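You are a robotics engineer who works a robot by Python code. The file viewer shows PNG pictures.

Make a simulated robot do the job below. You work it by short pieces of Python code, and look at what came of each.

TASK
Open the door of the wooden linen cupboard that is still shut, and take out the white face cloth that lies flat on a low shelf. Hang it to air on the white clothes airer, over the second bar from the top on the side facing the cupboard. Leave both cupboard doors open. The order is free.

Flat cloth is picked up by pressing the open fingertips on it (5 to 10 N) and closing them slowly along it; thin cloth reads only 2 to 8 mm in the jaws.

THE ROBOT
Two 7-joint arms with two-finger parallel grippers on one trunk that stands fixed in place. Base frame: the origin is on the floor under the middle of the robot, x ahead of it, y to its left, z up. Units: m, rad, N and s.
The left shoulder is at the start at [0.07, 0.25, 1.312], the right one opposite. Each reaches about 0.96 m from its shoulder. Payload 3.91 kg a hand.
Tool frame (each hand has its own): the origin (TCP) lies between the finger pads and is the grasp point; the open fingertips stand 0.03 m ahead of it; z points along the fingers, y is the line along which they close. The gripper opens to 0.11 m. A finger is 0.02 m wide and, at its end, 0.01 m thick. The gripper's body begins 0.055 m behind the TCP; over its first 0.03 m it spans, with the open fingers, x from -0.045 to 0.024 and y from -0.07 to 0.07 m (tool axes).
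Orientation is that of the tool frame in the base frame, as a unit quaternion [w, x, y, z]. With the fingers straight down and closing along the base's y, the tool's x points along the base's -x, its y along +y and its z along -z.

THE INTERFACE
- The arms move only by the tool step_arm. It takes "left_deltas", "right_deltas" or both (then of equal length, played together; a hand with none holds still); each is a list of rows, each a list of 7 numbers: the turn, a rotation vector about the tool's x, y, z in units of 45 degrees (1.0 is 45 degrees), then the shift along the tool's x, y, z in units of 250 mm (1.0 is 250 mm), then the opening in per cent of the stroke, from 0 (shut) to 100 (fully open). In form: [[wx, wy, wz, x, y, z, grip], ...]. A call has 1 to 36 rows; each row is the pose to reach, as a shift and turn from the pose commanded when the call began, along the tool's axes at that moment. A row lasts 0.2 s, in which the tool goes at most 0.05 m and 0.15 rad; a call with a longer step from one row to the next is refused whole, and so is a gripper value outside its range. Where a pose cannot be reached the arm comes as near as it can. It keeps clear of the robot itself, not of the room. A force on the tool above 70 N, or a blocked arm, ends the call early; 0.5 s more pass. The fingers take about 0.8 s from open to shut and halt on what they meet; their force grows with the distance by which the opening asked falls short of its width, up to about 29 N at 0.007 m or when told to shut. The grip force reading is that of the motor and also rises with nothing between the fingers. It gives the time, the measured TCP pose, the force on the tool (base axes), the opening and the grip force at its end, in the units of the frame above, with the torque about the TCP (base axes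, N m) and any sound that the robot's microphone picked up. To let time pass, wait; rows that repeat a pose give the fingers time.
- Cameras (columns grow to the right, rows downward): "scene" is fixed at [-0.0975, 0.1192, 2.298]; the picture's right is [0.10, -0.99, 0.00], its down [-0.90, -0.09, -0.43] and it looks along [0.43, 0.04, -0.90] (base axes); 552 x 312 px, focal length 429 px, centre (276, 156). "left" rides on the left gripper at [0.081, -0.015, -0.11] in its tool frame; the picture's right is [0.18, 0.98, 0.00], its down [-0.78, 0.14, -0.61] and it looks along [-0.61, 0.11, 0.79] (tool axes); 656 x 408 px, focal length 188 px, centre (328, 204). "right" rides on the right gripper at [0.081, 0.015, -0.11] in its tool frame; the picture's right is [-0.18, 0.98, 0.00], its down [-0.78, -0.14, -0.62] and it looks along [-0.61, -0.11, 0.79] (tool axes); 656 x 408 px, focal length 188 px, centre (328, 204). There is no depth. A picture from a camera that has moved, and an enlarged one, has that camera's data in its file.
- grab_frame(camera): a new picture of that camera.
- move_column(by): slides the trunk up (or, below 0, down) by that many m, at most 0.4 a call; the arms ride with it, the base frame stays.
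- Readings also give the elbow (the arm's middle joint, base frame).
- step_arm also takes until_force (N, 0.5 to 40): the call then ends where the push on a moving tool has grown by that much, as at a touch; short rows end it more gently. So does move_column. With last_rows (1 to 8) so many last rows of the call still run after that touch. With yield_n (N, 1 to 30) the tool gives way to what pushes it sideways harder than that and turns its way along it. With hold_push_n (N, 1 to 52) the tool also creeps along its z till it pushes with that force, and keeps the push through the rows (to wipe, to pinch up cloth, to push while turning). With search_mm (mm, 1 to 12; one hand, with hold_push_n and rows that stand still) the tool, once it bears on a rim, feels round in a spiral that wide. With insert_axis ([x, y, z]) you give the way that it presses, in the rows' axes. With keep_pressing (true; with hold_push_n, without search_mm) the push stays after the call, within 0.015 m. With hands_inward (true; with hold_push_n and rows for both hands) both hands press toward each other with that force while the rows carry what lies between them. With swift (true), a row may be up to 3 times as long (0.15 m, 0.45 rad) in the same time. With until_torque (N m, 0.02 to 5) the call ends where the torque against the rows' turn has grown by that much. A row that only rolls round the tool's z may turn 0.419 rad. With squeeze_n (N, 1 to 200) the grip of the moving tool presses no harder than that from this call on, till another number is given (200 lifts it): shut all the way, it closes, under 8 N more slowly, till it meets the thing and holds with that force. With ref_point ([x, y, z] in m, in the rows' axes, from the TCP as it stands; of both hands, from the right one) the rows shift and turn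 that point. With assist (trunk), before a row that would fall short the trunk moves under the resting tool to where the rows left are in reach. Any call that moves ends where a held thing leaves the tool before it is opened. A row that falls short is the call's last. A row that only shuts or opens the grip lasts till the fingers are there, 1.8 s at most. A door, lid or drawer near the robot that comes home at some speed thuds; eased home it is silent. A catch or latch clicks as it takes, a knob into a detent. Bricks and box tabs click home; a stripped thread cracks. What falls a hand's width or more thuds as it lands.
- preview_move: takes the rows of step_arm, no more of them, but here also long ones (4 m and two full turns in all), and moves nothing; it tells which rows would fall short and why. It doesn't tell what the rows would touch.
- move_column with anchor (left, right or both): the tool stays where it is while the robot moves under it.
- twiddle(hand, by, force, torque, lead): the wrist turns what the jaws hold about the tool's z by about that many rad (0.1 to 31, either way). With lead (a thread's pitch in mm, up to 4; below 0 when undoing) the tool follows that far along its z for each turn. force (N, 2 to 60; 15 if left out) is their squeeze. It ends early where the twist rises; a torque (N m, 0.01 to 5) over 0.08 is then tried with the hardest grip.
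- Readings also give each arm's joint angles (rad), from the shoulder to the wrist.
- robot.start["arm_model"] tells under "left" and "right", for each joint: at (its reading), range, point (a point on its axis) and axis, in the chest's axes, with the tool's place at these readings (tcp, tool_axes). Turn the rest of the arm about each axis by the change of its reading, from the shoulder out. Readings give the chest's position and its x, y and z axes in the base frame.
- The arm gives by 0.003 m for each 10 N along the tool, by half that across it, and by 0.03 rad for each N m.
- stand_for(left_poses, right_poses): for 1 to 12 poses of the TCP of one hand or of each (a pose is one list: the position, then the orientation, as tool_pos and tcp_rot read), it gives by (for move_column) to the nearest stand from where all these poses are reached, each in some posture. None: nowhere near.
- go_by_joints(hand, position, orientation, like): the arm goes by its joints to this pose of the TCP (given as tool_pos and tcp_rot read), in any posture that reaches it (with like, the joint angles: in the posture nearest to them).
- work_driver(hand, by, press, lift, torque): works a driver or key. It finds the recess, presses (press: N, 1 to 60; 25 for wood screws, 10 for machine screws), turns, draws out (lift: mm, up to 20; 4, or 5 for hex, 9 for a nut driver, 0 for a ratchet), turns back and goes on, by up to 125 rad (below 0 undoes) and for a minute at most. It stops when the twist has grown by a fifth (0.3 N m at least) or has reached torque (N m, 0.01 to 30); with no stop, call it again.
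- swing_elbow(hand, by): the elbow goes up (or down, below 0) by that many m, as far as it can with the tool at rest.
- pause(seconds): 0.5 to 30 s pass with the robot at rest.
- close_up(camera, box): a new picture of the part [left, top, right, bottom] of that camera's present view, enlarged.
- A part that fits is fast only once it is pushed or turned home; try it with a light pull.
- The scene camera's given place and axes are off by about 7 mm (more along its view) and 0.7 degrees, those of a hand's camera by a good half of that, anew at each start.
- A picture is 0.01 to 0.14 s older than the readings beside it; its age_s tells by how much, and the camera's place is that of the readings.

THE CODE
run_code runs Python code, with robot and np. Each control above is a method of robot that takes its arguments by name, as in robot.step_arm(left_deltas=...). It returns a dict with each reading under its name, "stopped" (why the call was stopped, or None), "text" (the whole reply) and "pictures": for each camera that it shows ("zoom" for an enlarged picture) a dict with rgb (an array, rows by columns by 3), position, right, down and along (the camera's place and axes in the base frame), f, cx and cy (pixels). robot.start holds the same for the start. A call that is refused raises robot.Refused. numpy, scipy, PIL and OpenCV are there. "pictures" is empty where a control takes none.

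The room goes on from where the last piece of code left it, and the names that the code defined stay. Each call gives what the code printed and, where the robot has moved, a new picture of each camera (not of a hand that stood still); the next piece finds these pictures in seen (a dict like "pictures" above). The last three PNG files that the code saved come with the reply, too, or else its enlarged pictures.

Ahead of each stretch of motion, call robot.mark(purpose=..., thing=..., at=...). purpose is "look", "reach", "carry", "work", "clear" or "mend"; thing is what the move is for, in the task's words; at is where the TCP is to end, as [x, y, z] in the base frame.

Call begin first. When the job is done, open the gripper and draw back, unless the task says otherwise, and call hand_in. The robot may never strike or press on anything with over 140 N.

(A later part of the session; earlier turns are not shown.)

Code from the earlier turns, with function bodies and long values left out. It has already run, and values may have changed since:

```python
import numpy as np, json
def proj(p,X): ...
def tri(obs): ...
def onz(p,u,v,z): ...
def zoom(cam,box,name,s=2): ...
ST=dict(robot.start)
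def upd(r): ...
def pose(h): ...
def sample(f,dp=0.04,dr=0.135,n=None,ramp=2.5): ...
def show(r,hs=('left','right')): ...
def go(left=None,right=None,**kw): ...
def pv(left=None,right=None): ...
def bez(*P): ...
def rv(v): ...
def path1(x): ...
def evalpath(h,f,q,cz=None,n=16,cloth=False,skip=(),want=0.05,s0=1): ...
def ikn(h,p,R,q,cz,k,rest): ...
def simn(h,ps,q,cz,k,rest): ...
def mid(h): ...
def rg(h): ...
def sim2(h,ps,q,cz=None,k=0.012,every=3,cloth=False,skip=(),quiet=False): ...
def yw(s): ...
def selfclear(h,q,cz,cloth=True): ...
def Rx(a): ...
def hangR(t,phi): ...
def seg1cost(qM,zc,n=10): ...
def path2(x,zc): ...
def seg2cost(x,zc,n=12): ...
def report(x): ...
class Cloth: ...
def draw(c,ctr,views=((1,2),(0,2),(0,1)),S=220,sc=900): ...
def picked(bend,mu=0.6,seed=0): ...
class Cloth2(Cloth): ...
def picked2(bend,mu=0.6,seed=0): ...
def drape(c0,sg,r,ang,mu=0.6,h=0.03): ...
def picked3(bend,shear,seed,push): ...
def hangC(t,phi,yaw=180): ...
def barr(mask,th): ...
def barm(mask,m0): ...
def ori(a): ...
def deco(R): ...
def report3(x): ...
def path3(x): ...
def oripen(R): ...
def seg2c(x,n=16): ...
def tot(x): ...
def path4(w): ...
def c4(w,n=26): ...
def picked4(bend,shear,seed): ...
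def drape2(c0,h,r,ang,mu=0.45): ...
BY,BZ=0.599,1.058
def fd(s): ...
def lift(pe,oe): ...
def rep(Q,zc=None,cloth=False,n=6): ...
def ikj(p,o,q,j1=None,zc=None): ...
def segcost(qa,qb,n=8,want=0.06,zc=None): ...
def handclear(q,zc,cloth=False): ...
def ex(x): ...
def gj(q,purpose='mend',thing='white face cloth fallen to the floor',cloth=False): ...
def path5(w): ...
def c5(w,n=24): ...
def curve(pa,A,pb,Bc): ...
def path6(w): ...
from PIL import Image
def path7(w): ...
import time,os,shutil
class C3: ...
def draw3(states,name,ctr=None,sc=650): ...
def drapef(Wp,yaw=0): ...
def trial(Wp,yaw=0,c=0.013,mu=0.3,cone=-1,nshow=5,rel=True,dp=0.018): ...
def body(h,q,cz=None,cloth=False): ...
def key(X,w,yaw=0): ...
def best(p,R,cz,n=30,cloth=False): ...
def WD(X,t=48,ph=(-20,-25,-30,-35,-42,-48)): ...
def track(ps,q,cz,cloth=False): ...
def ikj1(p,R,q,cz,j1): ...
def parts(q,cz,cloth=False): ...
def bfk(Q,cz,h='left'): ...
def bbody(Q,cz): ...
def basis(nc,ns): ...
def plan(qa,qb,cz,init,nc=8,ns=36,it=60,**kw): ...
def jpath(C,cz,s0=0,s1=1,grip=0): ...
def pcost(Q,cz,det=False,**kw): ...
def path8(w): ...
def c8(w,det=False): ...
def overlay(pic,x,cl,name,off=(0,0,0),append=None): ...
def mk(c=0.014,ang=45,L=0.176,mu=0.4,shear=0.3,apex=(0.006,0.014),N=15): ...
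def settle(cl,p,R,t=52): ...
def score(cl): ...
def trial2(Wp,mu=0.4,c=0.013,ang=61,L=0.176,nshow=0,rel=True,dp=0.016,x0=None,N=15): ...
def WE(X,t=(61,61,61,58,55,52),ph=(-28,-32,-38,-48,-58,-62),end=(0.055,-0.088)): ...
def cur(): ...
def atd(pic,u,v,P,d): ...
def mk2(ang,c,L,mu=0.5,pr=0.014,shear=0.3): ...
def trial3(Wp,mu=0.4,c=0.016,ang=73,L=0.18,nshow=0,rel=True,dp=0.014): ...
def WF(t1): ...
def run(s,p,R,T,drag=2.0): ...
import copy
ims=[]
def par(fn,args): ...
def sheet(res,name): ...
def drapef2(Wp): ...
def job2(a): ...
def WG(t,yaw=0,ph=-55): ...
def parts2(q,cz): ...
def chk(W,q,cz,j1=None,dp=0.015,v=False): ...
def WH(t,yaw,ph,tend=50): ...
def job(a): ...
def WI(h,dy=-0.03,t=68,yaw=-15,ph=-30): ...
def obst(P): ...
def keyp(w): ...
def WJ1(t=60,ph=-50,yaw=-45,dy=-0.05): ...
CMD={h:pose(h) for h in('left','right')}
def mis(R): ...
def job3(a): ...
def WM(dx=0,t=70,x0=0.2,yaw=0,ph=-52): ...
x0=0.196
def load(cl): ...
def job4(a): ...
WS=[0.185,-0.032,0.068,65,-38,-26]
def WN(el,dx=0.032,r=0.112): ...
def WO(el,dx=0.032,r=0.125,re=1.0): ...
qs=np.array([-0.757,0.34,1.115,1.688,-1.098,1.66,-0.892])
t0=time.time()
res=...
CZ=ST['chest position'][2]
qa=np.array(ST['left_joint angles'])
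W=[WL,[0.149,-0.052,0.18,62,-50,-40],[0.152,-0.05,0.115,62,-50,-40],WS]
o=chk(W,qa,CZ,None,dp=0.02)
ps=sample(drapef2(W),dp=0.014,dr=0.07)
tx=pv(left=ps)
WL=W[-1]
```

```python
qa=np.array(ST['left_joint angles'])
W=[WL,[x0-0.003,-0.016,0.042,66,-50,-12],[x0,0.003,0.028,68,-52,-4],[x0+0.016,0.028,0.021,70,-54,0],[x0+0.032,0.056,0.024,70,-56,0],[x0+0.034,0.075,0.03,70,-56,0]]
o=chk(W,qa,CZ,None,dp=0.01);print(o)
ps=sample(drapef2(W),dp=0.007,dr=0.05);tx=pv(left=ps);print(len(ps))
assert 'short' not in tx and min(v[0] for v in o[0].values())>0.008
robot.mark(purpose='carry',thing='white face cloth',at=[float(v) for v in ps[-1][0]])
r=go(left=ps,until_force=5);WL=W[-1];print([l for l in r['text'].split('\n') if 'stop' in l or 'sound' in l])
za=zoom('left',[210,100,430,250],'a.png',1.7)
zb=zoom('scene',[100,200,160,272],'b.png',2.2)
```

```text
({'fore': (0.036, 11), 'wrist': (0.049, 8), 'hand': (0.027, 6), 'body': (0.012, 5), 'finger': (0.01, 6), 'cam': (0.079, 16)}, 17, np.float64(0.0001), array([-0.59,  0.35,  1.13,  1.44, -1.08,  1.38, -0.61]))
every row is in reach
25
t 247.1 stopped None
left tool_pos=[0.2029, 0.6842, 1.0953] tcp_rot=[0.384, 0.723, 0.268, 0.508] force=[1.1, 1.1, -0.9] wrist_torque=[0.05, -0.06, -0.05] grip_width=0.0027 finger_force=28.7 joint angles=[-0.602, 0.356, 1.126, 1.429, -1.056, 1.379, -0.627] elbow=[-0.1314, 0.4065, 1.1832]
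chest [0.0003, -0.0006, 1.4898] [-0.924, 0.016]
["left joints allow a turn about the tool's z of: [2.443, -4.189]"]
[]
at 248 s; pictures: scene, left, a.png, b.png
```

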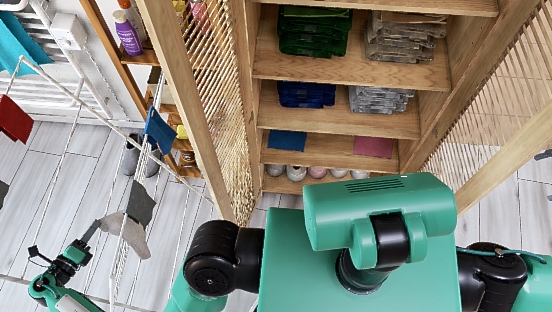

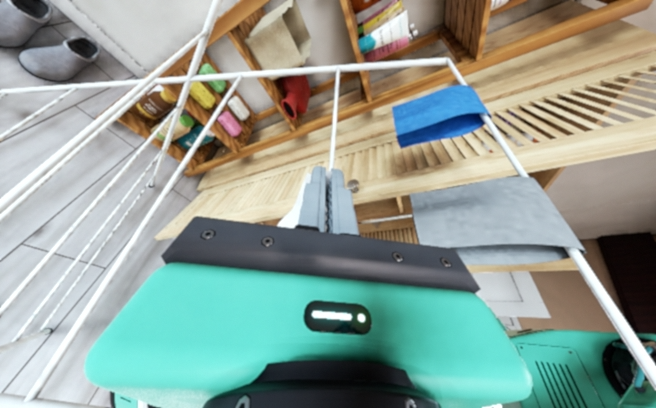

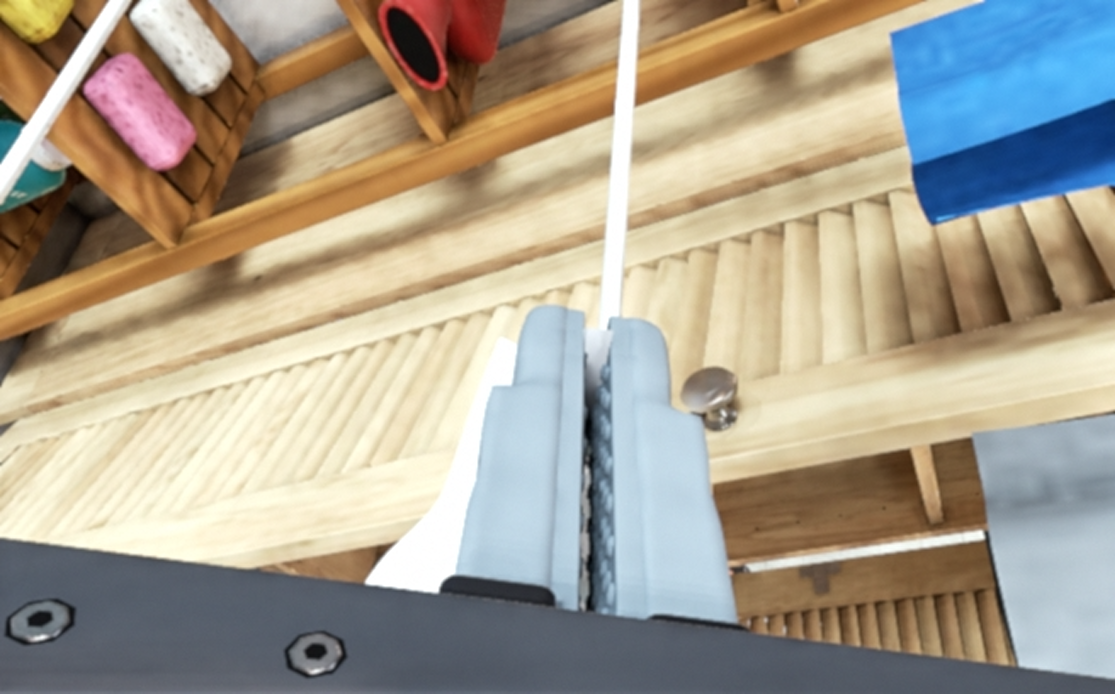

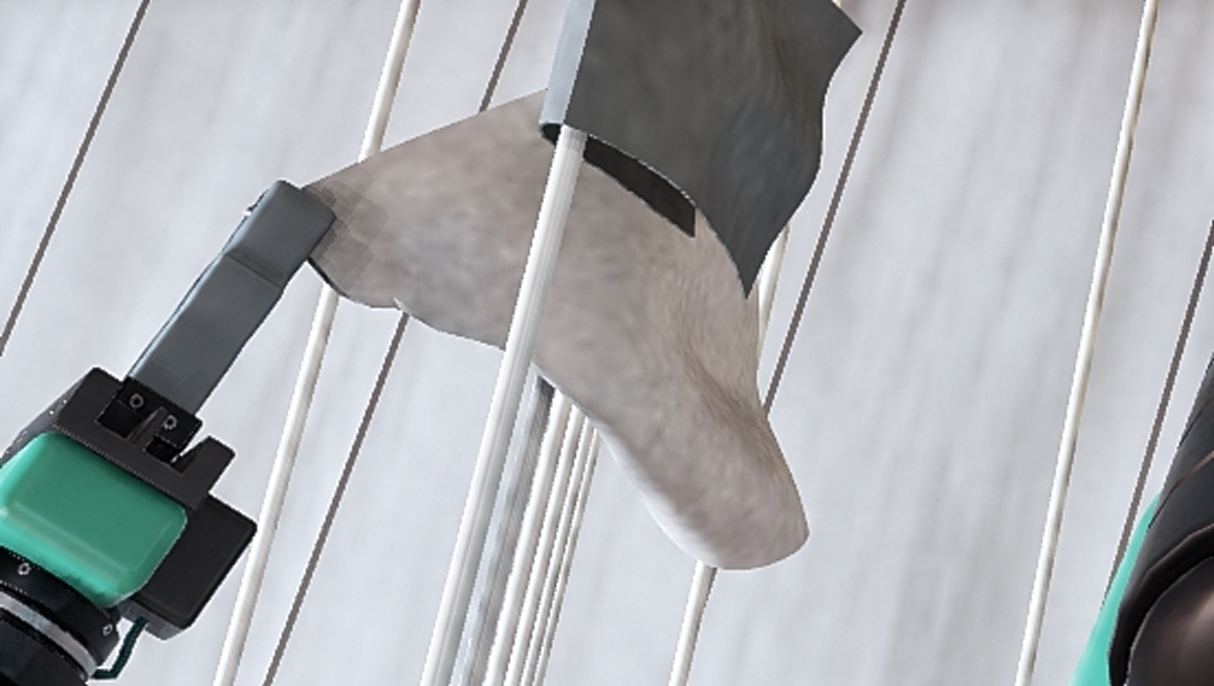

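```python
qa=np.array(ST['left_joint angles'])
W=[WL,[0.236,0.114,0.043,69,-52,0]]
o=chk(W,qa,CZ,None,dp=0.01);print(o)
ps=sample(drapef2(W),dp=0.006,dr=0.05);tx=pv(left=ps);print(len(ps))
assert 'short' not in tx and min(v[0] for v in o[0].values())>0.02
robot.mark(purpose='carry',thing='white face cloth',at=[float(v) for v in ps[-1][0]])
r=go(left=ps,until_force=5);WL=W[-1];print([l for l in r['text'].split('\n') if 'stop' in l or 'sound' in l])
za=zoom('left',[240,120,400,240],'a.png',1.7)
zb=zoom('scene',[90,190,160,262],'b.png',2.2)
```

```text
({'fore': (0.044, 0), 'wrist': (0.047, 6), 'hand': (0.069, 6), 'body': (0.054, 6), 'finger': (0.069, 0), 'cam': (0.065, 6)}, 7, np.float64(0.0001), array([-0.59,  0.45,  1.14,  1.35, -1.07,  1.39, -0.66]))
every row is in reach
10
t 250.5 stopped None
left tool_pos=[0.2071, 0.721, 1.1075] tcp_rot=[0.364, 0.739, 0.251, 0.508] force=[-0.4, -0.2, 0.1] wrist_torque=[-0.01, -0.04, -0.04] grip_width=0.0027 finger_force=29.0 joint angles=[-0.585, 0.443, 1.152, 1.347, -1.073, 1.407, -0.656] elbow=[-0.1163, 0.4319, 1.1879]
chest [0.0016, -0.0011, 1.489] [-0.924, 0.016]
["left joints allow a turn about the tool's z of: [2.443, -4.189]"]
[]
at 251 s; pictures: scene, left, a.png, b.png
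```

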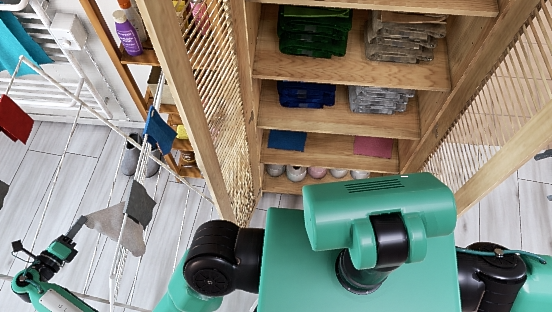

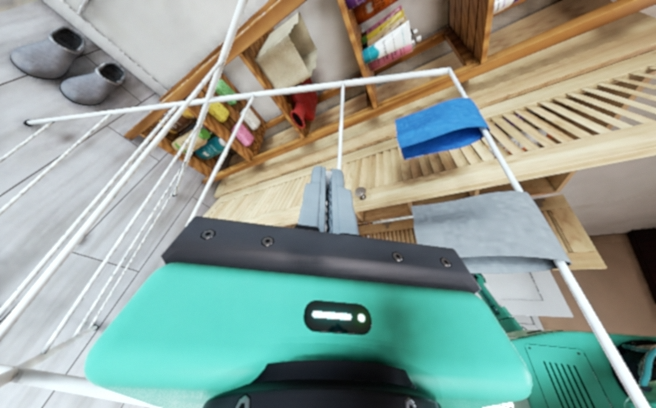

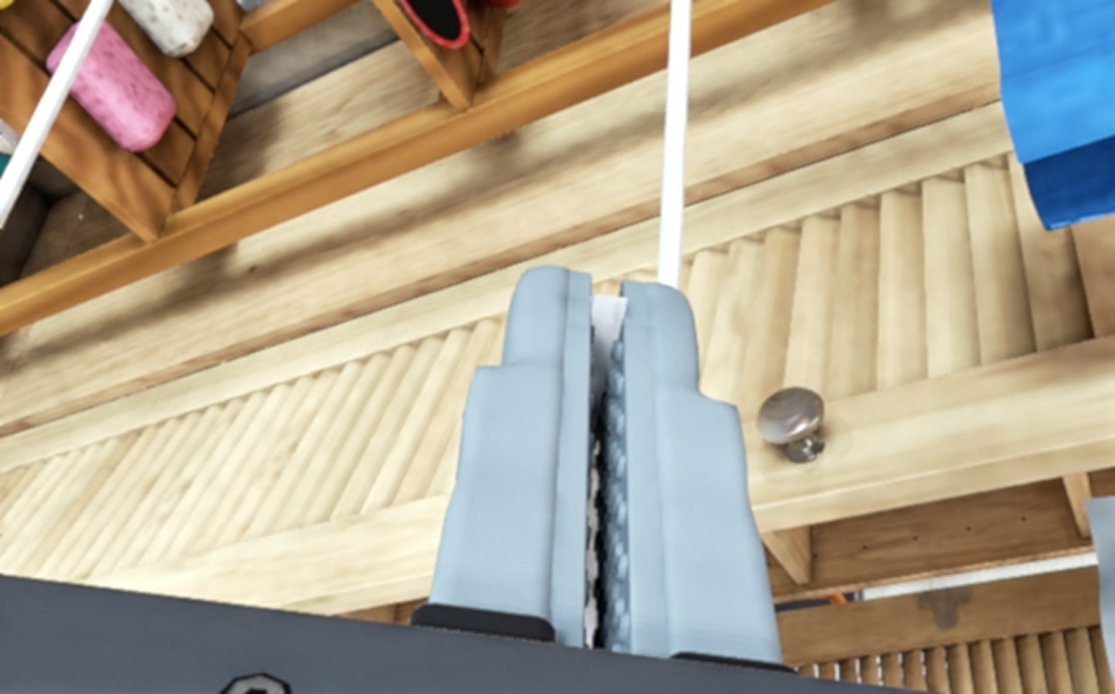

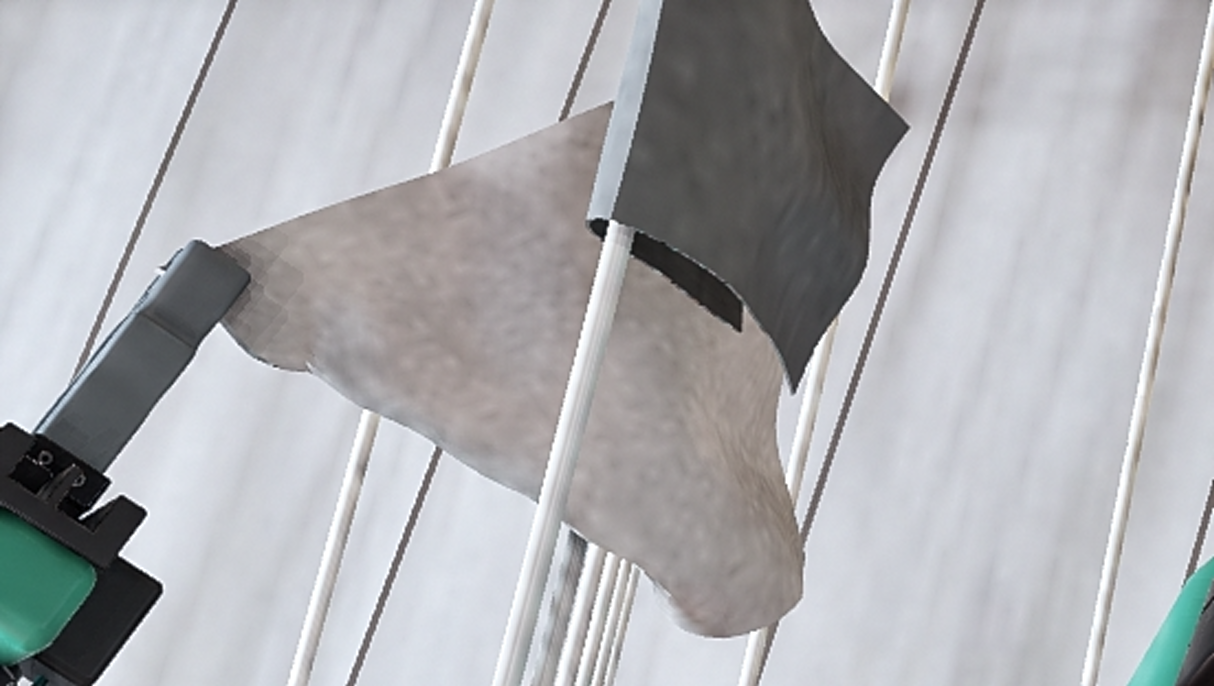

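```python
zq3=dict(zb);k=zb['f']/3570;zq3['cx']=zb['cx']-15*k;zq3['cy']=zb['cy']+49*k
print('tail at z',[onz(zq3,803,595,z) for z in(0.94,0.96,0.98)],'fold at bar',onz(zq3,575,527,1.066))
def job5(a):
    mu,c,ang,N,dx=a;cl=mk(ang=ang,L=0.178,c=c,mu=mu,apex=(0.007,0.022),N=N);cl.pin=np.where(cl.uv.sum(1)<1.1*cl.h)[0]
    W=[WS,[0.225,-0.016,0.042,58,-50,-20],[0.23,0.003,0.028,58,-52,-10],[0.228,0.028,0.021,64,-54,0],[0.228,0.056,0.024,70,-56,0],[0.23,0.075,0.03,70,-56,0],WL]
    W=[W[0]]+[[w[0]-dx*max(0,1-i/3)]+list(w[1:]) for i,w in enumerate(W[1:])]
    ps=sample(drapef2(W),dp=0.014,dr=0.08);p,R,_=ps[0];o=np.array([0,-0.06,0]);loc=cl.loc
    cl.loc=np.c_[0.004-cl.uv[:,0],0*cl.uv[:,0],0.012+cl.uv[:,1]];cl.init(p+o,hangC(45,0,0),-1);cl.loc=loc;cl.run(p+o,hangC(ang-10,0,0),0.4,drag=8);cl.run(p+o,R,0.5,drag=8);cl.run(p,R,0.5,drag=8)
    for p,R,g in ps:cl.run(p,R,0.2)
    cl.run(p,R,0.4,drag=6);return cl
t0=time.time();CL=par(job5,[(1.1,0.016,72,15,0),(1.1,0.016,72,12,0),(0.9,0.015,75,13,0.01),(1.2,0.017,72,13,0.02)]);print(time.time()-t0,[round(c.share(),2) for c in CL])
ims=[np.array(overlay(zq3,c.x,c,None).resize((708,400))) for c in CL];Image.fromarray(np.vstack([np.hstack(ims[:2]),np.hstack(ims[2:])])).save('a.png')
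```

```text
tail at z [array([0.187, 0.56 , 0.94 ]), array([0.182, 0.554, 0.96 ]), array([0.178, 0.547, 0.98 ])] fold at bar [0.174 0.593 1.066]
Process ForkProcess-32:
Traceback (most recent call last):
  File "code125", line 20, in <lambda>
    a,b=ctx.Pipe();P=ctx.Process(target=lambda i=i,b=b:b.send(fn(args[i])));P.start();pr.append((i,a,P))
                                                       ~~~~~~^^^^^^^^^^^^^
_pickle.PicklingError: Can't pickle <class 'C3'>: attribute lookup C3 on builtins failed
Process ForkProcess-31:
Traceback (most recent call last):
  File "code125", line 20, in <lambda>
    a,b=ctx.Pipe();P=ctx.Process(target=lambda i=i,b=b:b.send(fn(args[i])));P.start();pr.append((i,a,P))
                                                       ~~~~~~^^^^^^^^^^^^^
_pickle.PicklingError: Can't pickle <class 'C3'>: attribute lookup C3 on builtins failed
Traceback (most recent call last):
  File "code148", line 11, in <module>
    t0=time.time();CL=par(job5,[(1.1,0.016,72,15,0),(1.1,0.016,72,12,0),(0.9,0.015,75,13,0.01),(1.2,0.017,72,13,0.02)]);print(time.time()-t0,[round(c.share(),2) for c in CL])
                      ~~~^^^^^^^^^^^^^^^^^^^^^^^^^^^^^^^^^^^^^^^^^^^^^^^^^^^^^^^^^^^^^^^^^^^^^^^^^^^^^^^^^^^^^^^^^^^^^^
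  File "code125", line 21, in par
    for i,a,P in pr:out[i]=a.recv();P.join()
                           ~~~~~~^^
EOFError
at 251 s; pictures: none, as the robot has not moved
```

```python
def unpack(d):
    c=C3.__new__(C3);c.__dict__.update(d);return c
t0=time.time();CL=[unpack(d) for d in par(lambda a:job5(a).__dict__,[(1.1,0.016,72,15,0),(1.1,0.016,72,12,0),(0.9,0.015,75,13,0.01),(1.2,0.017,72,13,0.02)])];print(time.time()-t0,[round(c.share(),2) for c in CL])
ims=[np.array(overlay(zq3,c.x,c,None).resize((708,400))) for c in CL];Image.fromarray(np.vstack([np.hstack(ims[:2]),np.hstack(ims[2:])])).save('a.png')
```

```text
29.0676531791687 [0.48, 0.51, 0.45, 0.51]
at 251 s; pictures: a.png
```

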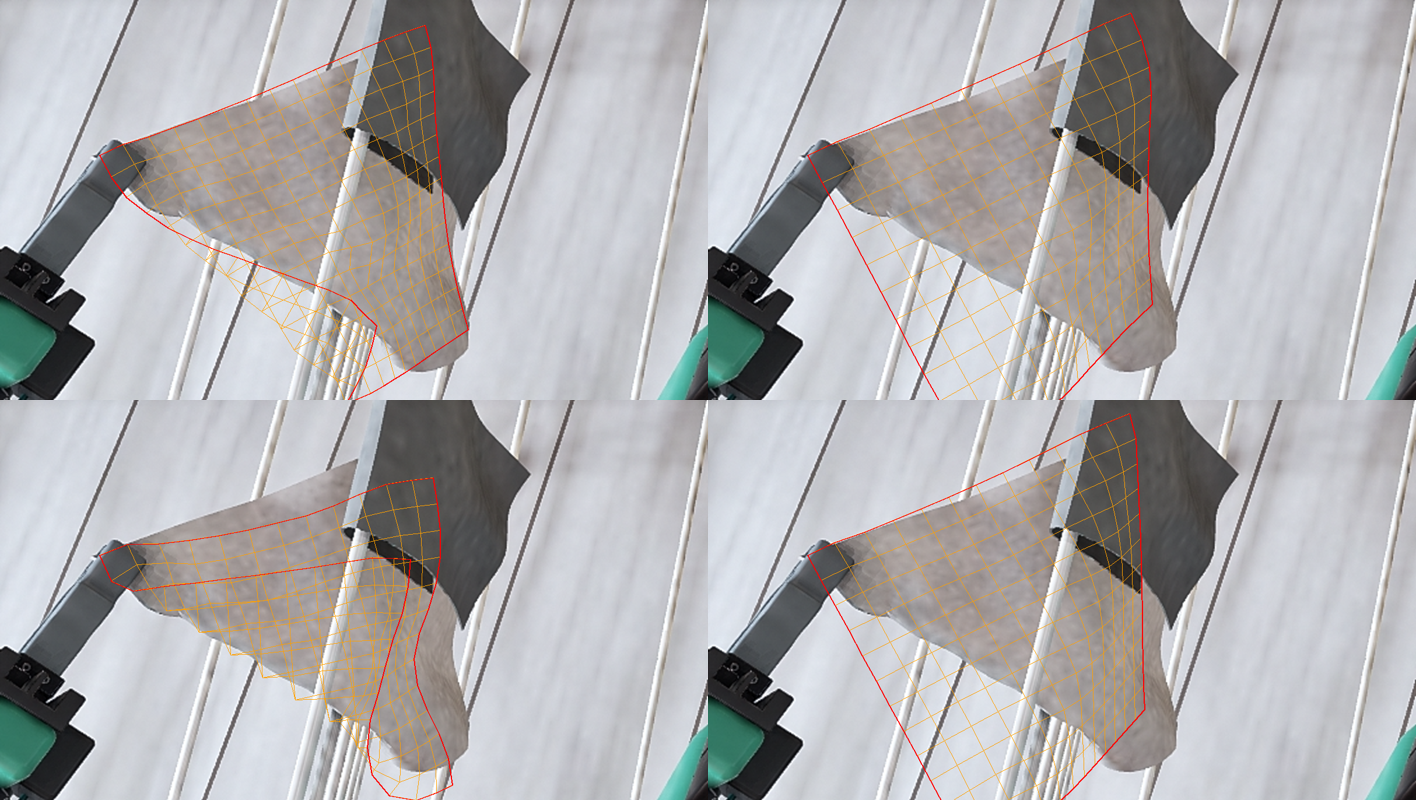

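```python
def WP(e,xe=0.226):
    k=(0.122+e)/0.122
    return [WL]+([[0.236,0.114*k,0.043*k,69,-50,0]] if e>0 else [])+[[0.234,0.106+e*.7,-0.006,68,-44,0],[0.23,0.082+e*.3,-0.058-e*.7,66,-42,0],[xe,0.048,-0.09-e,60,-46,0]]
def job6(a):
    i,W=a;cl=copy.deepcopy(CL[i]);S=[];LD=[];ps=sample(drapef2(W),dp=0.012,dr=0.07);idx=set(np.linspace(0,len(ps)-1,4).astype(int)[1:])
    for i,(p,R,g) in enumerate(ps):
        cl.run(p,R,0.2);LD.append(round(float(load(cl)),1))
        if i in idx:S.append((cl.x.copy(),cl.T))
    cl.run(p,R,0.3);sh=cl.share();cl.held=False;cl.run(p,R,1.2);S.append((cl.x.copy(),cl.T))
    return S,(round(sh,2),round(cl.share(),2),float(np.ptp(cl.x[:,0]).round(3)),round(float((cl.x[:,2]@cl.m)/cl.m.sum()-BZ),3),max(LD),(cl.x[[0,-1],2]-BZ).round(3))
t0=time.time();res=par(job6,[(i,WP(e)) for e in(0,0.008,0.018) for i in(0,2)]);print(time.time()-t0)
ims=[]
for S,o in res:
    draw3(S,'t.png',ctr=[0.23,BY,BZ-0.02],sc=600);ims.append(np.array(Image.open('t.png'))[:440]);print(o)
os.remove('t.png');Image.fromarray(np.vstack([np.hstack(ims[i:i+2]) for i in(0,2,4)])).save('a.png')
qa=np.array(ST['left_joint angles'])
for j1 in(None,-0.72):print(chk(WP(0.008),qa,CZ,j1,dp=0.01))
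```

```text
52.38883399963379
(0.47, 0.47, 0.204, -0.024, 1.6, array([-0.104, -0.102]))
(0.47, 0.42, 0.148, -0.026, 1.6, array([-0.094, -0.11 ]))
(0.54, 0.53, 0.209, -0.024, 1.3, array([-0.115, -0.091]))
(0.53, 0.55, 0.155, -0.023, 1.5, array([-0.11 , -0.084]))
(0.74, 0.75, 0.247, -0.04, 1.3, array([-0.151, -0.066]))
(0.64, 0.87, 0.141, -1.743, 1.4, array([-1.717, -1.787]))
({'fore': (0.017, 18), 'wrist': (0.041, 7), 'hand': (0.039, 19), 'body': (0.031, 18), 'finger': (0.089, 11), 'cam': (0.041, 11)}, 20, np.float64(0.0002), array([-0.52,  0.37,  0.99,  1.2 , -1.23,  1.41, -0.97]))
({'fore': (0.028, 18), 'wrist': (0.041, 7), 'hand': (0.039, 19), 'body': (0.031, 18), 'finger': (0.089, 11), 'cam': (0.041, 11)}, 20, np.float64(0.0002), array([-0.63,  0.44,  0.84,  1.2 , -1.04,  1.29, -1.02]))
at 251 s; pictures: a.png
```

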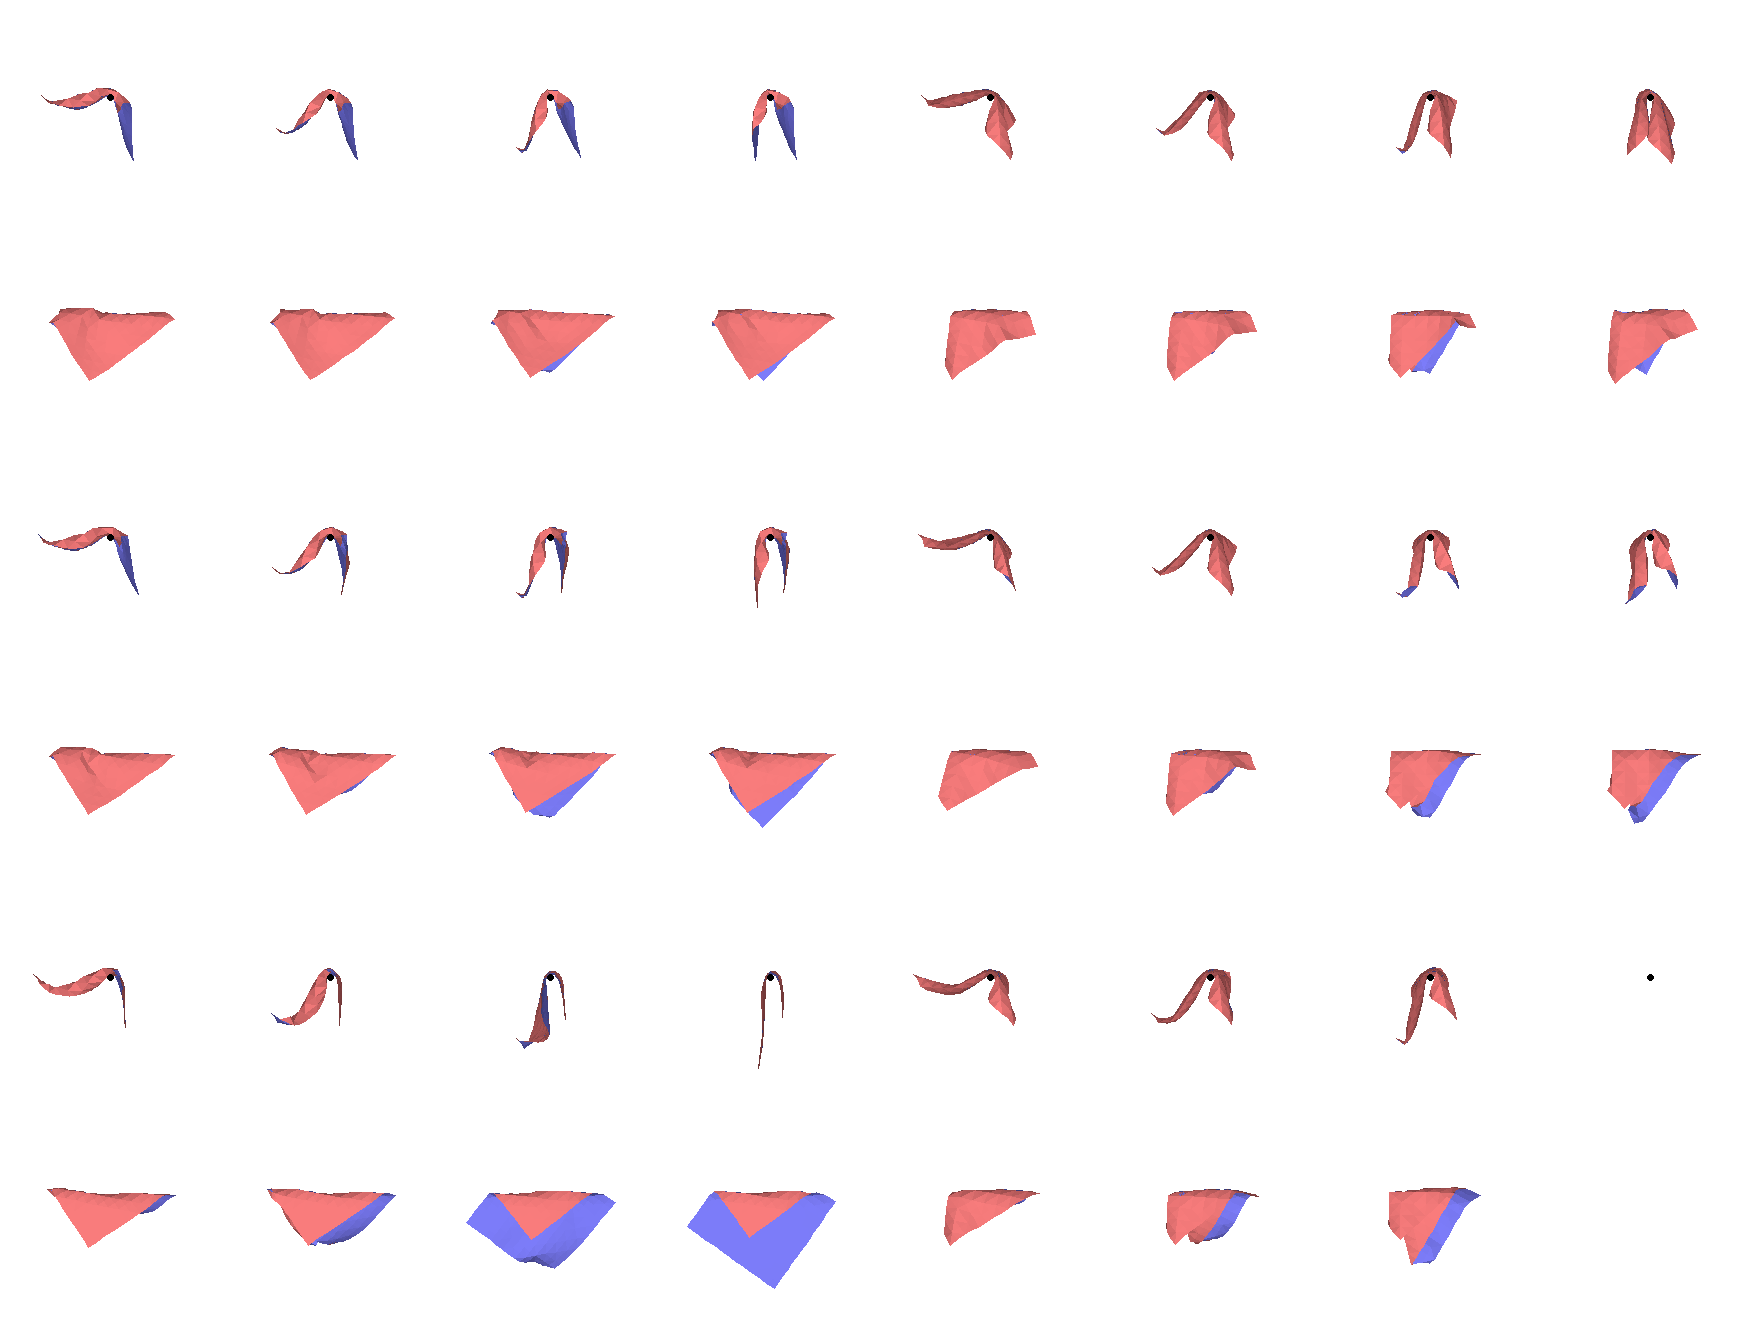

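```python
p,R=CMD['left']
robot.mark(purpose='carry',thing='white face cloth',at=[float(v) for v in p])
r=upd(robot.swing_elbow(hand='left',by=0.055));show(r,['left'])
qa=np.array(ST['left_joint angles']);CMD['left']=pose('left')
W=WP(0.004);W[-1]=[0.226,0.048,-0.091,60,-46,0]
o=chk(W,qa,CZ,None,dp=0.01);print(o)
ps=sample(drapef2(W),dp=0.008,dr=0.05);tx=pv(left=ps);print(len(ps))
assert 'short' not in tx and min(v[0] for v in o[0].values())>0.025
robot.mark(purpose='carry',thing='white face cloth',at=[float(v) for v in ps[-1][0]])
r=go(left=ps);WL=W[-1];print([l for l in r['text'].split('\n') if 'stop' in l or 'sound' in l])
za=zoom('left',[250,80,490,250],'a.png',1.7)
zb=zoom('scene',[100,195,160,267],'b.png',2.2)
```

```text
t 251.4 stopped None
left tool_pos=[0.207, 0.7209, 1.1071] tcp_rot=[0.364, 0.739, 0.251, 0.508] force=[0.0, -0.5, 0.1] wrist_torque=[0.02, -0.01, -0.01] grip_width=0.0027 finger_force=28.9 joint angles=[-0.778, 0.538, 0.984, 1.349, -0.794, 1.239, -0.784] elbow=[-0.1585, 0.468, 1.2419]
chest [0.0012, 0.0002, 1.4876] [-0.924, 0.016]
[]
({'fore': (0.034, 18), 'wrist': (0.044, 6), 'hand': (0.042, 18), 'body': (0.026, 18), 'finger': (0.084, 18), 'cam': (0.043, 11)}, 19, np.float64(0.0002), array([-0.68,  0.47,  0.79,  1.23, -0.96,  1.24, -1.04]))
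every row is in reach
23
t 256.5 stopped None
left tool_pos=[0.2017, 0.6586, 0.9772] tcp_rot=[0.334, 0.8, 0.195, 0.459] force=[-0.1, 0.3, 0.8] wrist_torque=[-0.05, -0.01, 0.0] grip_width=0.0027 finger_force=28.7 joint angles=[-0.688, 0.475, 0.789, 1.232, -0.951, 1.236, -1.044] elbow=[-0.1413, 0.4462, 1.2081]
chest [0.0016, -0.0002, 1.4877] [-0.924, 0.016]
["left joints allow a turn about the tool's z of: [2.094, -4.887]"]
[]
at 257 s; pictures: scene, left, a.png, b.png
```

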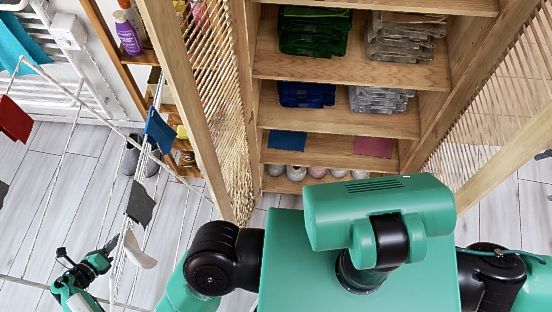

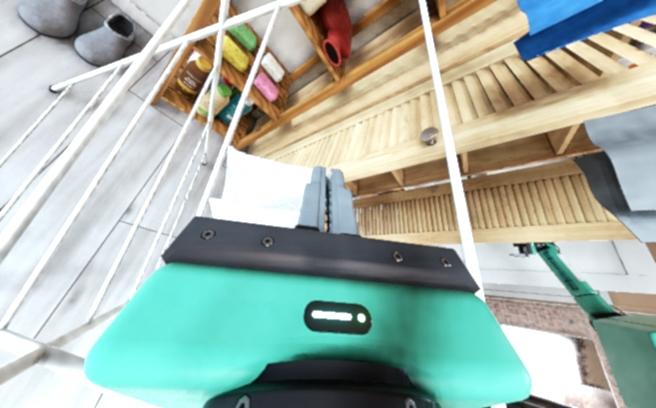

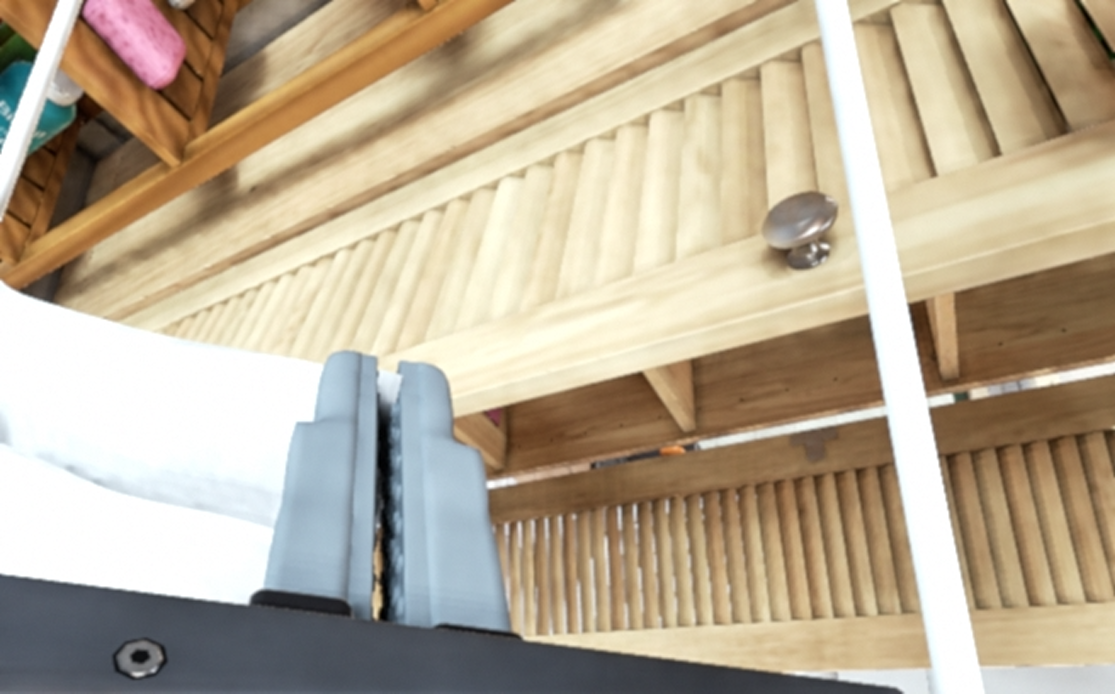

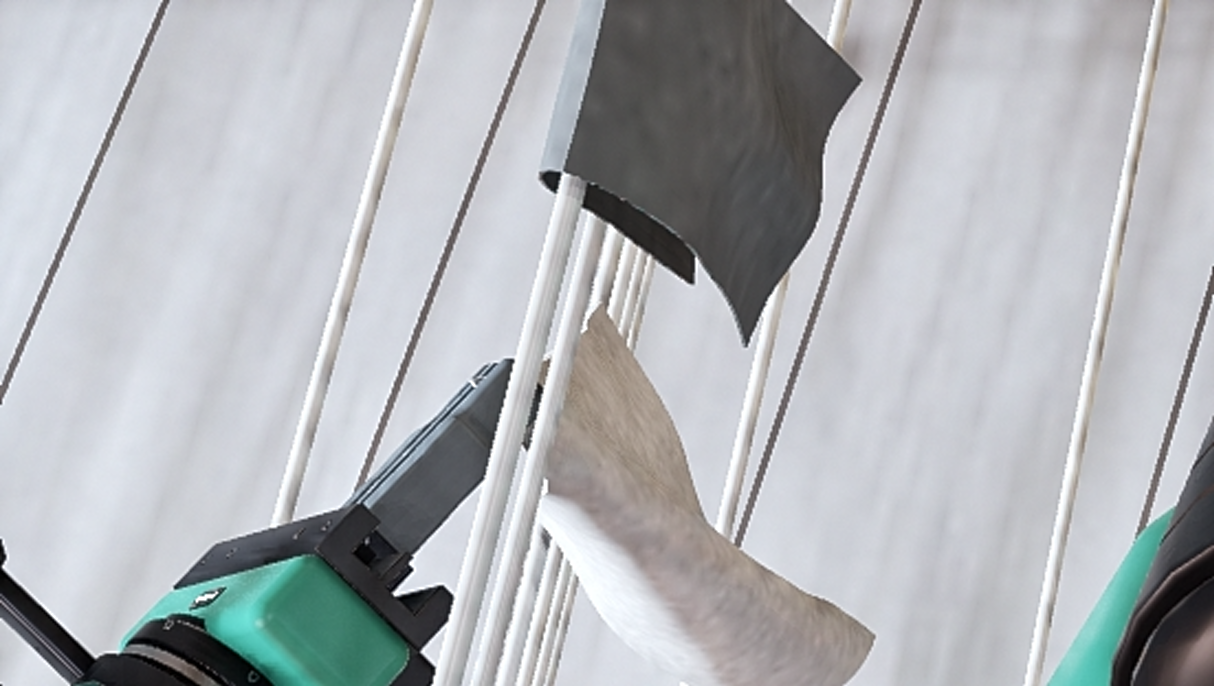

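```python
time.sleep(3)
za=zoom('left',[160,110,380,250],'a.png',1.7)
zb=zoom('scene',[105,215,170,285],'b.png',2.2)
zq=dict(zb);k=zb['f']/3570;zq['cx']=zb['cx']-15*k;zq['cy']=zb['cy']+49*k
```

```text
at 259 s; pictures: a.png, b.png
```

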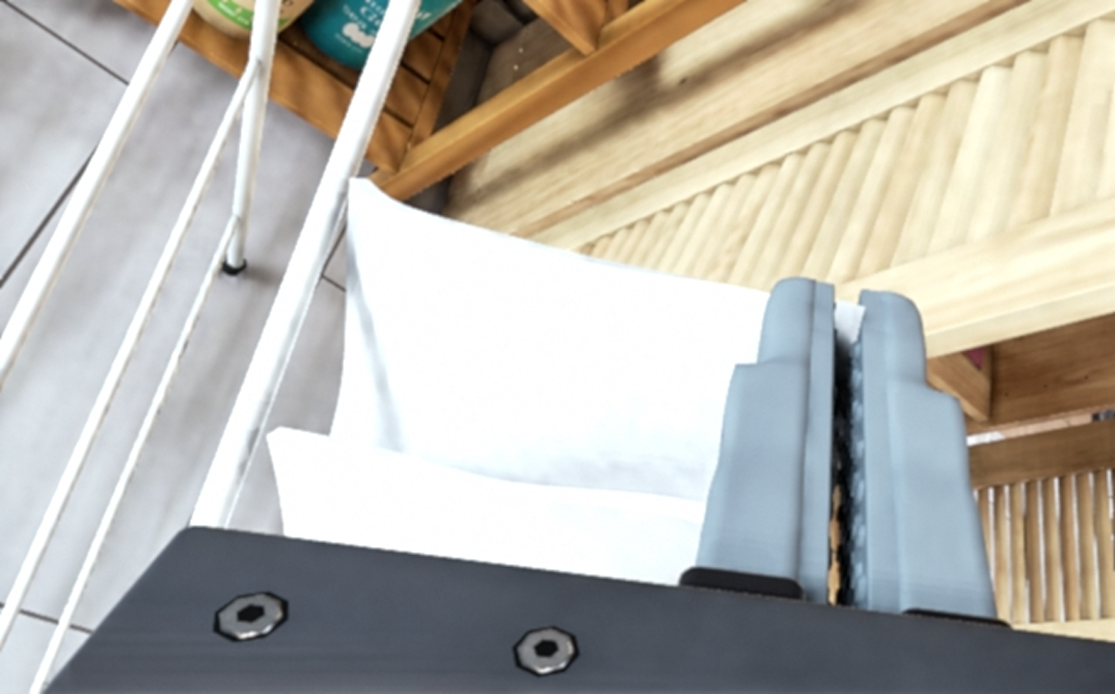

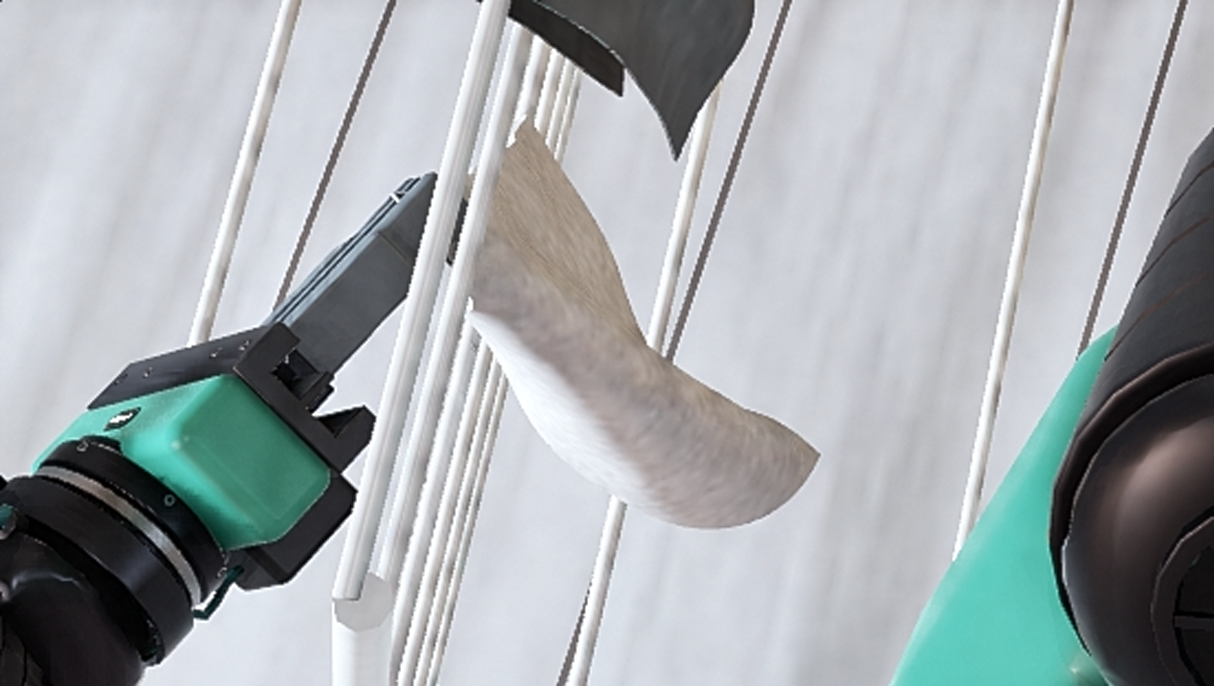

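```python
p,R=pose('left');ap=p+R@[0.008,0,0.021]
Xc,res=tri([(zq,529,116),(za,352,180)]);print(Xc,res,'apex',ap,'dist',np.linalg.norm(Xc-ap))
print('other corner',[atd(za,268,437,ap,d).round(3) for d in(0.15,0.165,0.18)])
print('tail',[atd(zq,820,456,ap,d).round(3) for d in(0.22,0.24,0.26)])
print('3rd bar in left cam',[proj(za,[x,0.683,0.828]).round() for x in(0.2,0.25,0.3,0.35)])
print('finger tip in scene',proj(zq,p+R@[0.01,0.012,0.03]),proj(zq,p+R@[0.008,0,0.021]))
# widths of the bar
print([ (onz(zq,u,v,1.056)).round(4) for u,v in((438,410),(458,414))])
```

```text
[0.297 0.678 0.819] [0.001106371088412537, 0.0011063710884125267] apex [0.224 0.656 0.975] dist 0.17324926284542996
other corner [array([0.221, 0.679, 0.826]), array([0.226, 0.673, 0.81 ]), array([0.231, 0.668, 0.795])]
tail [array([0.193, 0.557, 0.781]), array([0.198, 0.564, 0.754]), array([0.203, 0.571, 0.73 ])]
3rd bar in left cam [array([219., 517.]), array([292., 320.]), array([354., 153.]), array([406.,  11.])]
finger tip in scene [423.787 167.484] [391.945 196.643]
[array([0.142, 0.593, 1.056]), array([0.142, 0.587, 1.056])]
at 259 s; pictures: none, as the robot has not moved
```

```python
WLs=[0.236,0.114,0.043,69,-52,0]
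def job7(a):
    i,W,pr,mu=a;cl=copy.deepcopy(CL[i]);cl.mu=mu;S=[];LD=[];cl.pin=np.where(cl.uv.sum(1)<pr)[0]
    ps=sample(drapef2(W),dp=0.012,dr=0.07);cl.run(ps[0][0],ps[0][1],0.2);idx=set(np.linspace(0,len(ps)-1,4).astype(int)[1:])
    for i,(p,R,g) in enumerate(ps):
        cl.run(p,R,0.2);LD.append(round(float(load(cl)),1))
        if i in idx:S.append((cl.x.copy(),cl.T))
    cl.run(p,R,0.3);sh=cl.share();cl.held=False;L2=[]
    for k in range(24):cl.run(p,R,0.05);L2.append(load(cl))
    S.append((cl.x.copy(),cl.T))
    return S,(round(sh,2),round(cl.share(),2),round(float((cl.x[:,2]@cl.m)/cl.m.sum()-BZ),3),LD,round(max(L2),1))
PULL=[0.236,0.118,0.044,69,-50,0]
Wt2=[WLs,PULL,[0.234,0.109,-0.006,68,-44,0],[0.23,0.083,-0.061,66,-42,0],[0.226,0.048,-0.091,60,-46,0]]
Ws1=[WLs,PULL,[0.234,0.10,0.012,68,-46,0],[0.232,0.08,-0.018,66,-46,0]]
Ws2=Ws1+[[0.23,0.064,-0.048,62,-50,0]]
for W in(Ws1,Ws2):print(chk(W,np.array([-0.778,0.538,0.984,1.349,-0.794,1.239,-0.784]),CZ,None,dp=0.01))
t0=time.time();res=par(job7,[(2,Wt2,0.04,1.1),(0,Wt2,0.04,1.1),(2,Ws1,0.031,1.1),(0,Ws1,0.031,1.1),(2,Ws2,0.031,1.1),(0,Ws2,0.031,0.5)]);print(time.time()-t0)
ims=[]
for S,o in res:
    draw3(S,'t.png',ctr=[0.23,BY,BZ-0.02],sc=600);ims.append(np.array(Image.open('t.png'))[:220]);print(o)
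os.remove('t.png');Image.fromarray(np.vstack([np.hstack(ims[i:i+2]) for i in(0,2,4)])).save('a.png')
```

```text
({'fore': (0.056, 9), 'wrist': (0.046, 0), 'hand': (0.068, 0), 'body': (0.049, 10), 'finger': (0.065, 10), 'cam': (0.062, 10)}, 11, np.float64(0.0001), array([-0.74,  0.48,  0.9 ,  1.35, -0.89,  1.21, -0.94]))
({'fore': (0.048, 13), 'wrist': (0.046, 0), 'hand': (0.068, 0), 'body': (0.03, 13), 'finger': (0.062, 10), 'cam': (0.047, 13)}, 14, np.float64(0.0002), array([-0.72,  0.5 ,  0.84,  1.28, -0.89,  1.26, -0.93]))
44.924569606781006
(0.58, 0.65, -0.027, [1.2, 1.4, 1.2, 1.1, 1.0, 1.0, 1.1, 1.1, 1.1, 1.3, 1.4, 1.6, 1.7, 1.7, 1.9, 1.9, 1.8], np.float64(1.6))
(0.77, 0.53, -2.6, [1.1, 1.3, 1.0, 0.9, 1.0, 1.0, 1.1, 1.1, 1.2, 1.3, 1.5, 1.5, 1.4, 1.1, 0.9, 0.8, 0.7], np.float64(1.1))
(0.41, 0.44, -0.024, [1.2, 1.4, 1.0, 0.8, 0.8, 0.9, 0.8, 1.1, 1.1, 1.1], np.float64(1.4))
(0.41, 0.4, -0.028, [1.1, 1.2, 0.7, 0.8, 1.0, 1.1, 1.0, 0.9, 1.0, 1.1], np.float64(1.6))
(0.43, 0.47, -0.024, [1.3, 1.3, 0.9, 0.8, 0.8, 0.9, 1.0, 1.1, 1.3, 1.3, 1.3, 1.2], np.float64(1.3))
(0.34, 0.25, -2.258, [1.0, 1.1, 0.8, 1.0, 1.1, 1.0, 1.0, 1.2, 1.4, 1.7, 1.9, 1.9], np.float64(1.2))
at 259 s; pictures: a.png
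```

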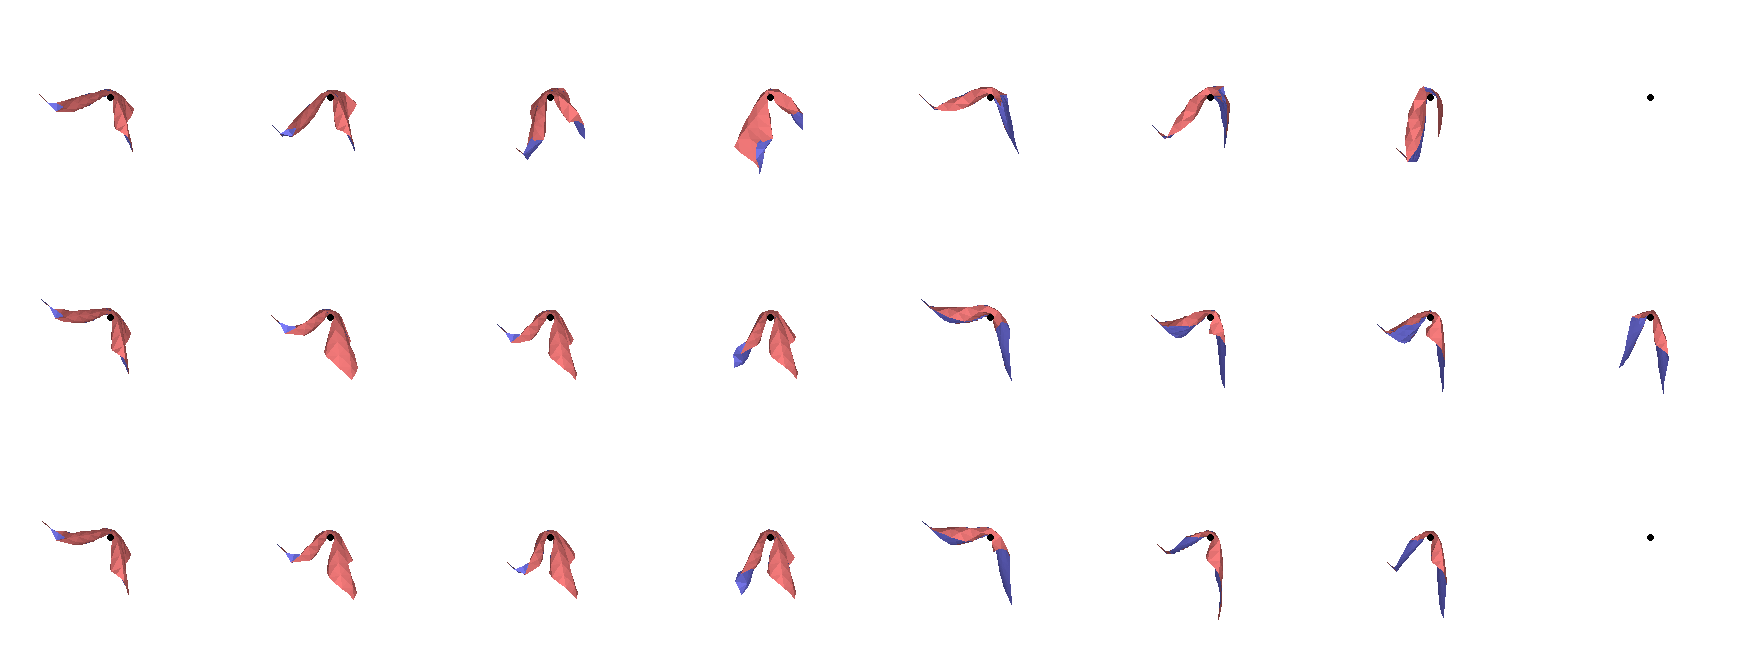

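```python
qa=np.array(ST['left_joint angles']);CZ=ST['chest position'][2]
W=[WL,[0.224,0.06,-0.055,62,-46,0],[0.222,0.078,0.005,62,-42,-3],[0.21,0.08,0.13,62,-38,-10],[0.2,0.07,0.25,62,-38,-16],[0.182,0.025,0.278,62,-42,-26],[0.156,-0.028,0.256,62,-50,-38],[0.149,-0.048,0.222,62,-50,-40]]
o=chk(W,qa,CZ,None,dp=0.02);print(o)
ps=sample(drapef2(W),dp=0.018,dr=0.08);tx=pv(left=ps);print(len(ps))
assert 'short' not in tx and min(v[0] for v in o[0].values())>0.017
robot.mark(purpose='mend',thing='white face cloth',at=[float(v) for v in ps[-1][0]])
r=go(left=ps);WL=W[-1]
za=zoom('left',[160,110,380,250],'a.png',1.7)
zb=zoom('scene',[85,225,165,300],'b.png',2)
```

```text
({'fore': (0.036, 0), 'wrist': (0.054, 0), 'hand': (0.043, 0), 'body': (0.019, 1), 'finger': (0.022, 26), 'cam': (0.057, 1)}, 28, np.float64(0.0002), array([-1.12,  0.58,  1.25,  1.81, -0.68,  1.78, -0.67]))
every row is in reach
31
t 265.6 stopped None
left tool_pos=[0.1359, 0.5758, 1.2874] tcp_rot=[0.497, 0.807, -0.062, 0.314] force=[-0.1, -0.2, -0.5] wrist_torque=[0.08, 0.0, 0.04] grip_width=0.0027 finger_force=29.6 joint angles=[-0.929, 0.524, 1.3, 1.815, -0.782, 1.906, -0.532] elbow=[-0.1985, 0.4681, 1.2822]
chest [0.001, -0.0005, 1.4881] [-0.924, 0.016]
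["left joints allow a turn about the tool's z of: [2.443, -3.665]"]
at 266 s; pictures: scene, left, a.png, b.png
```

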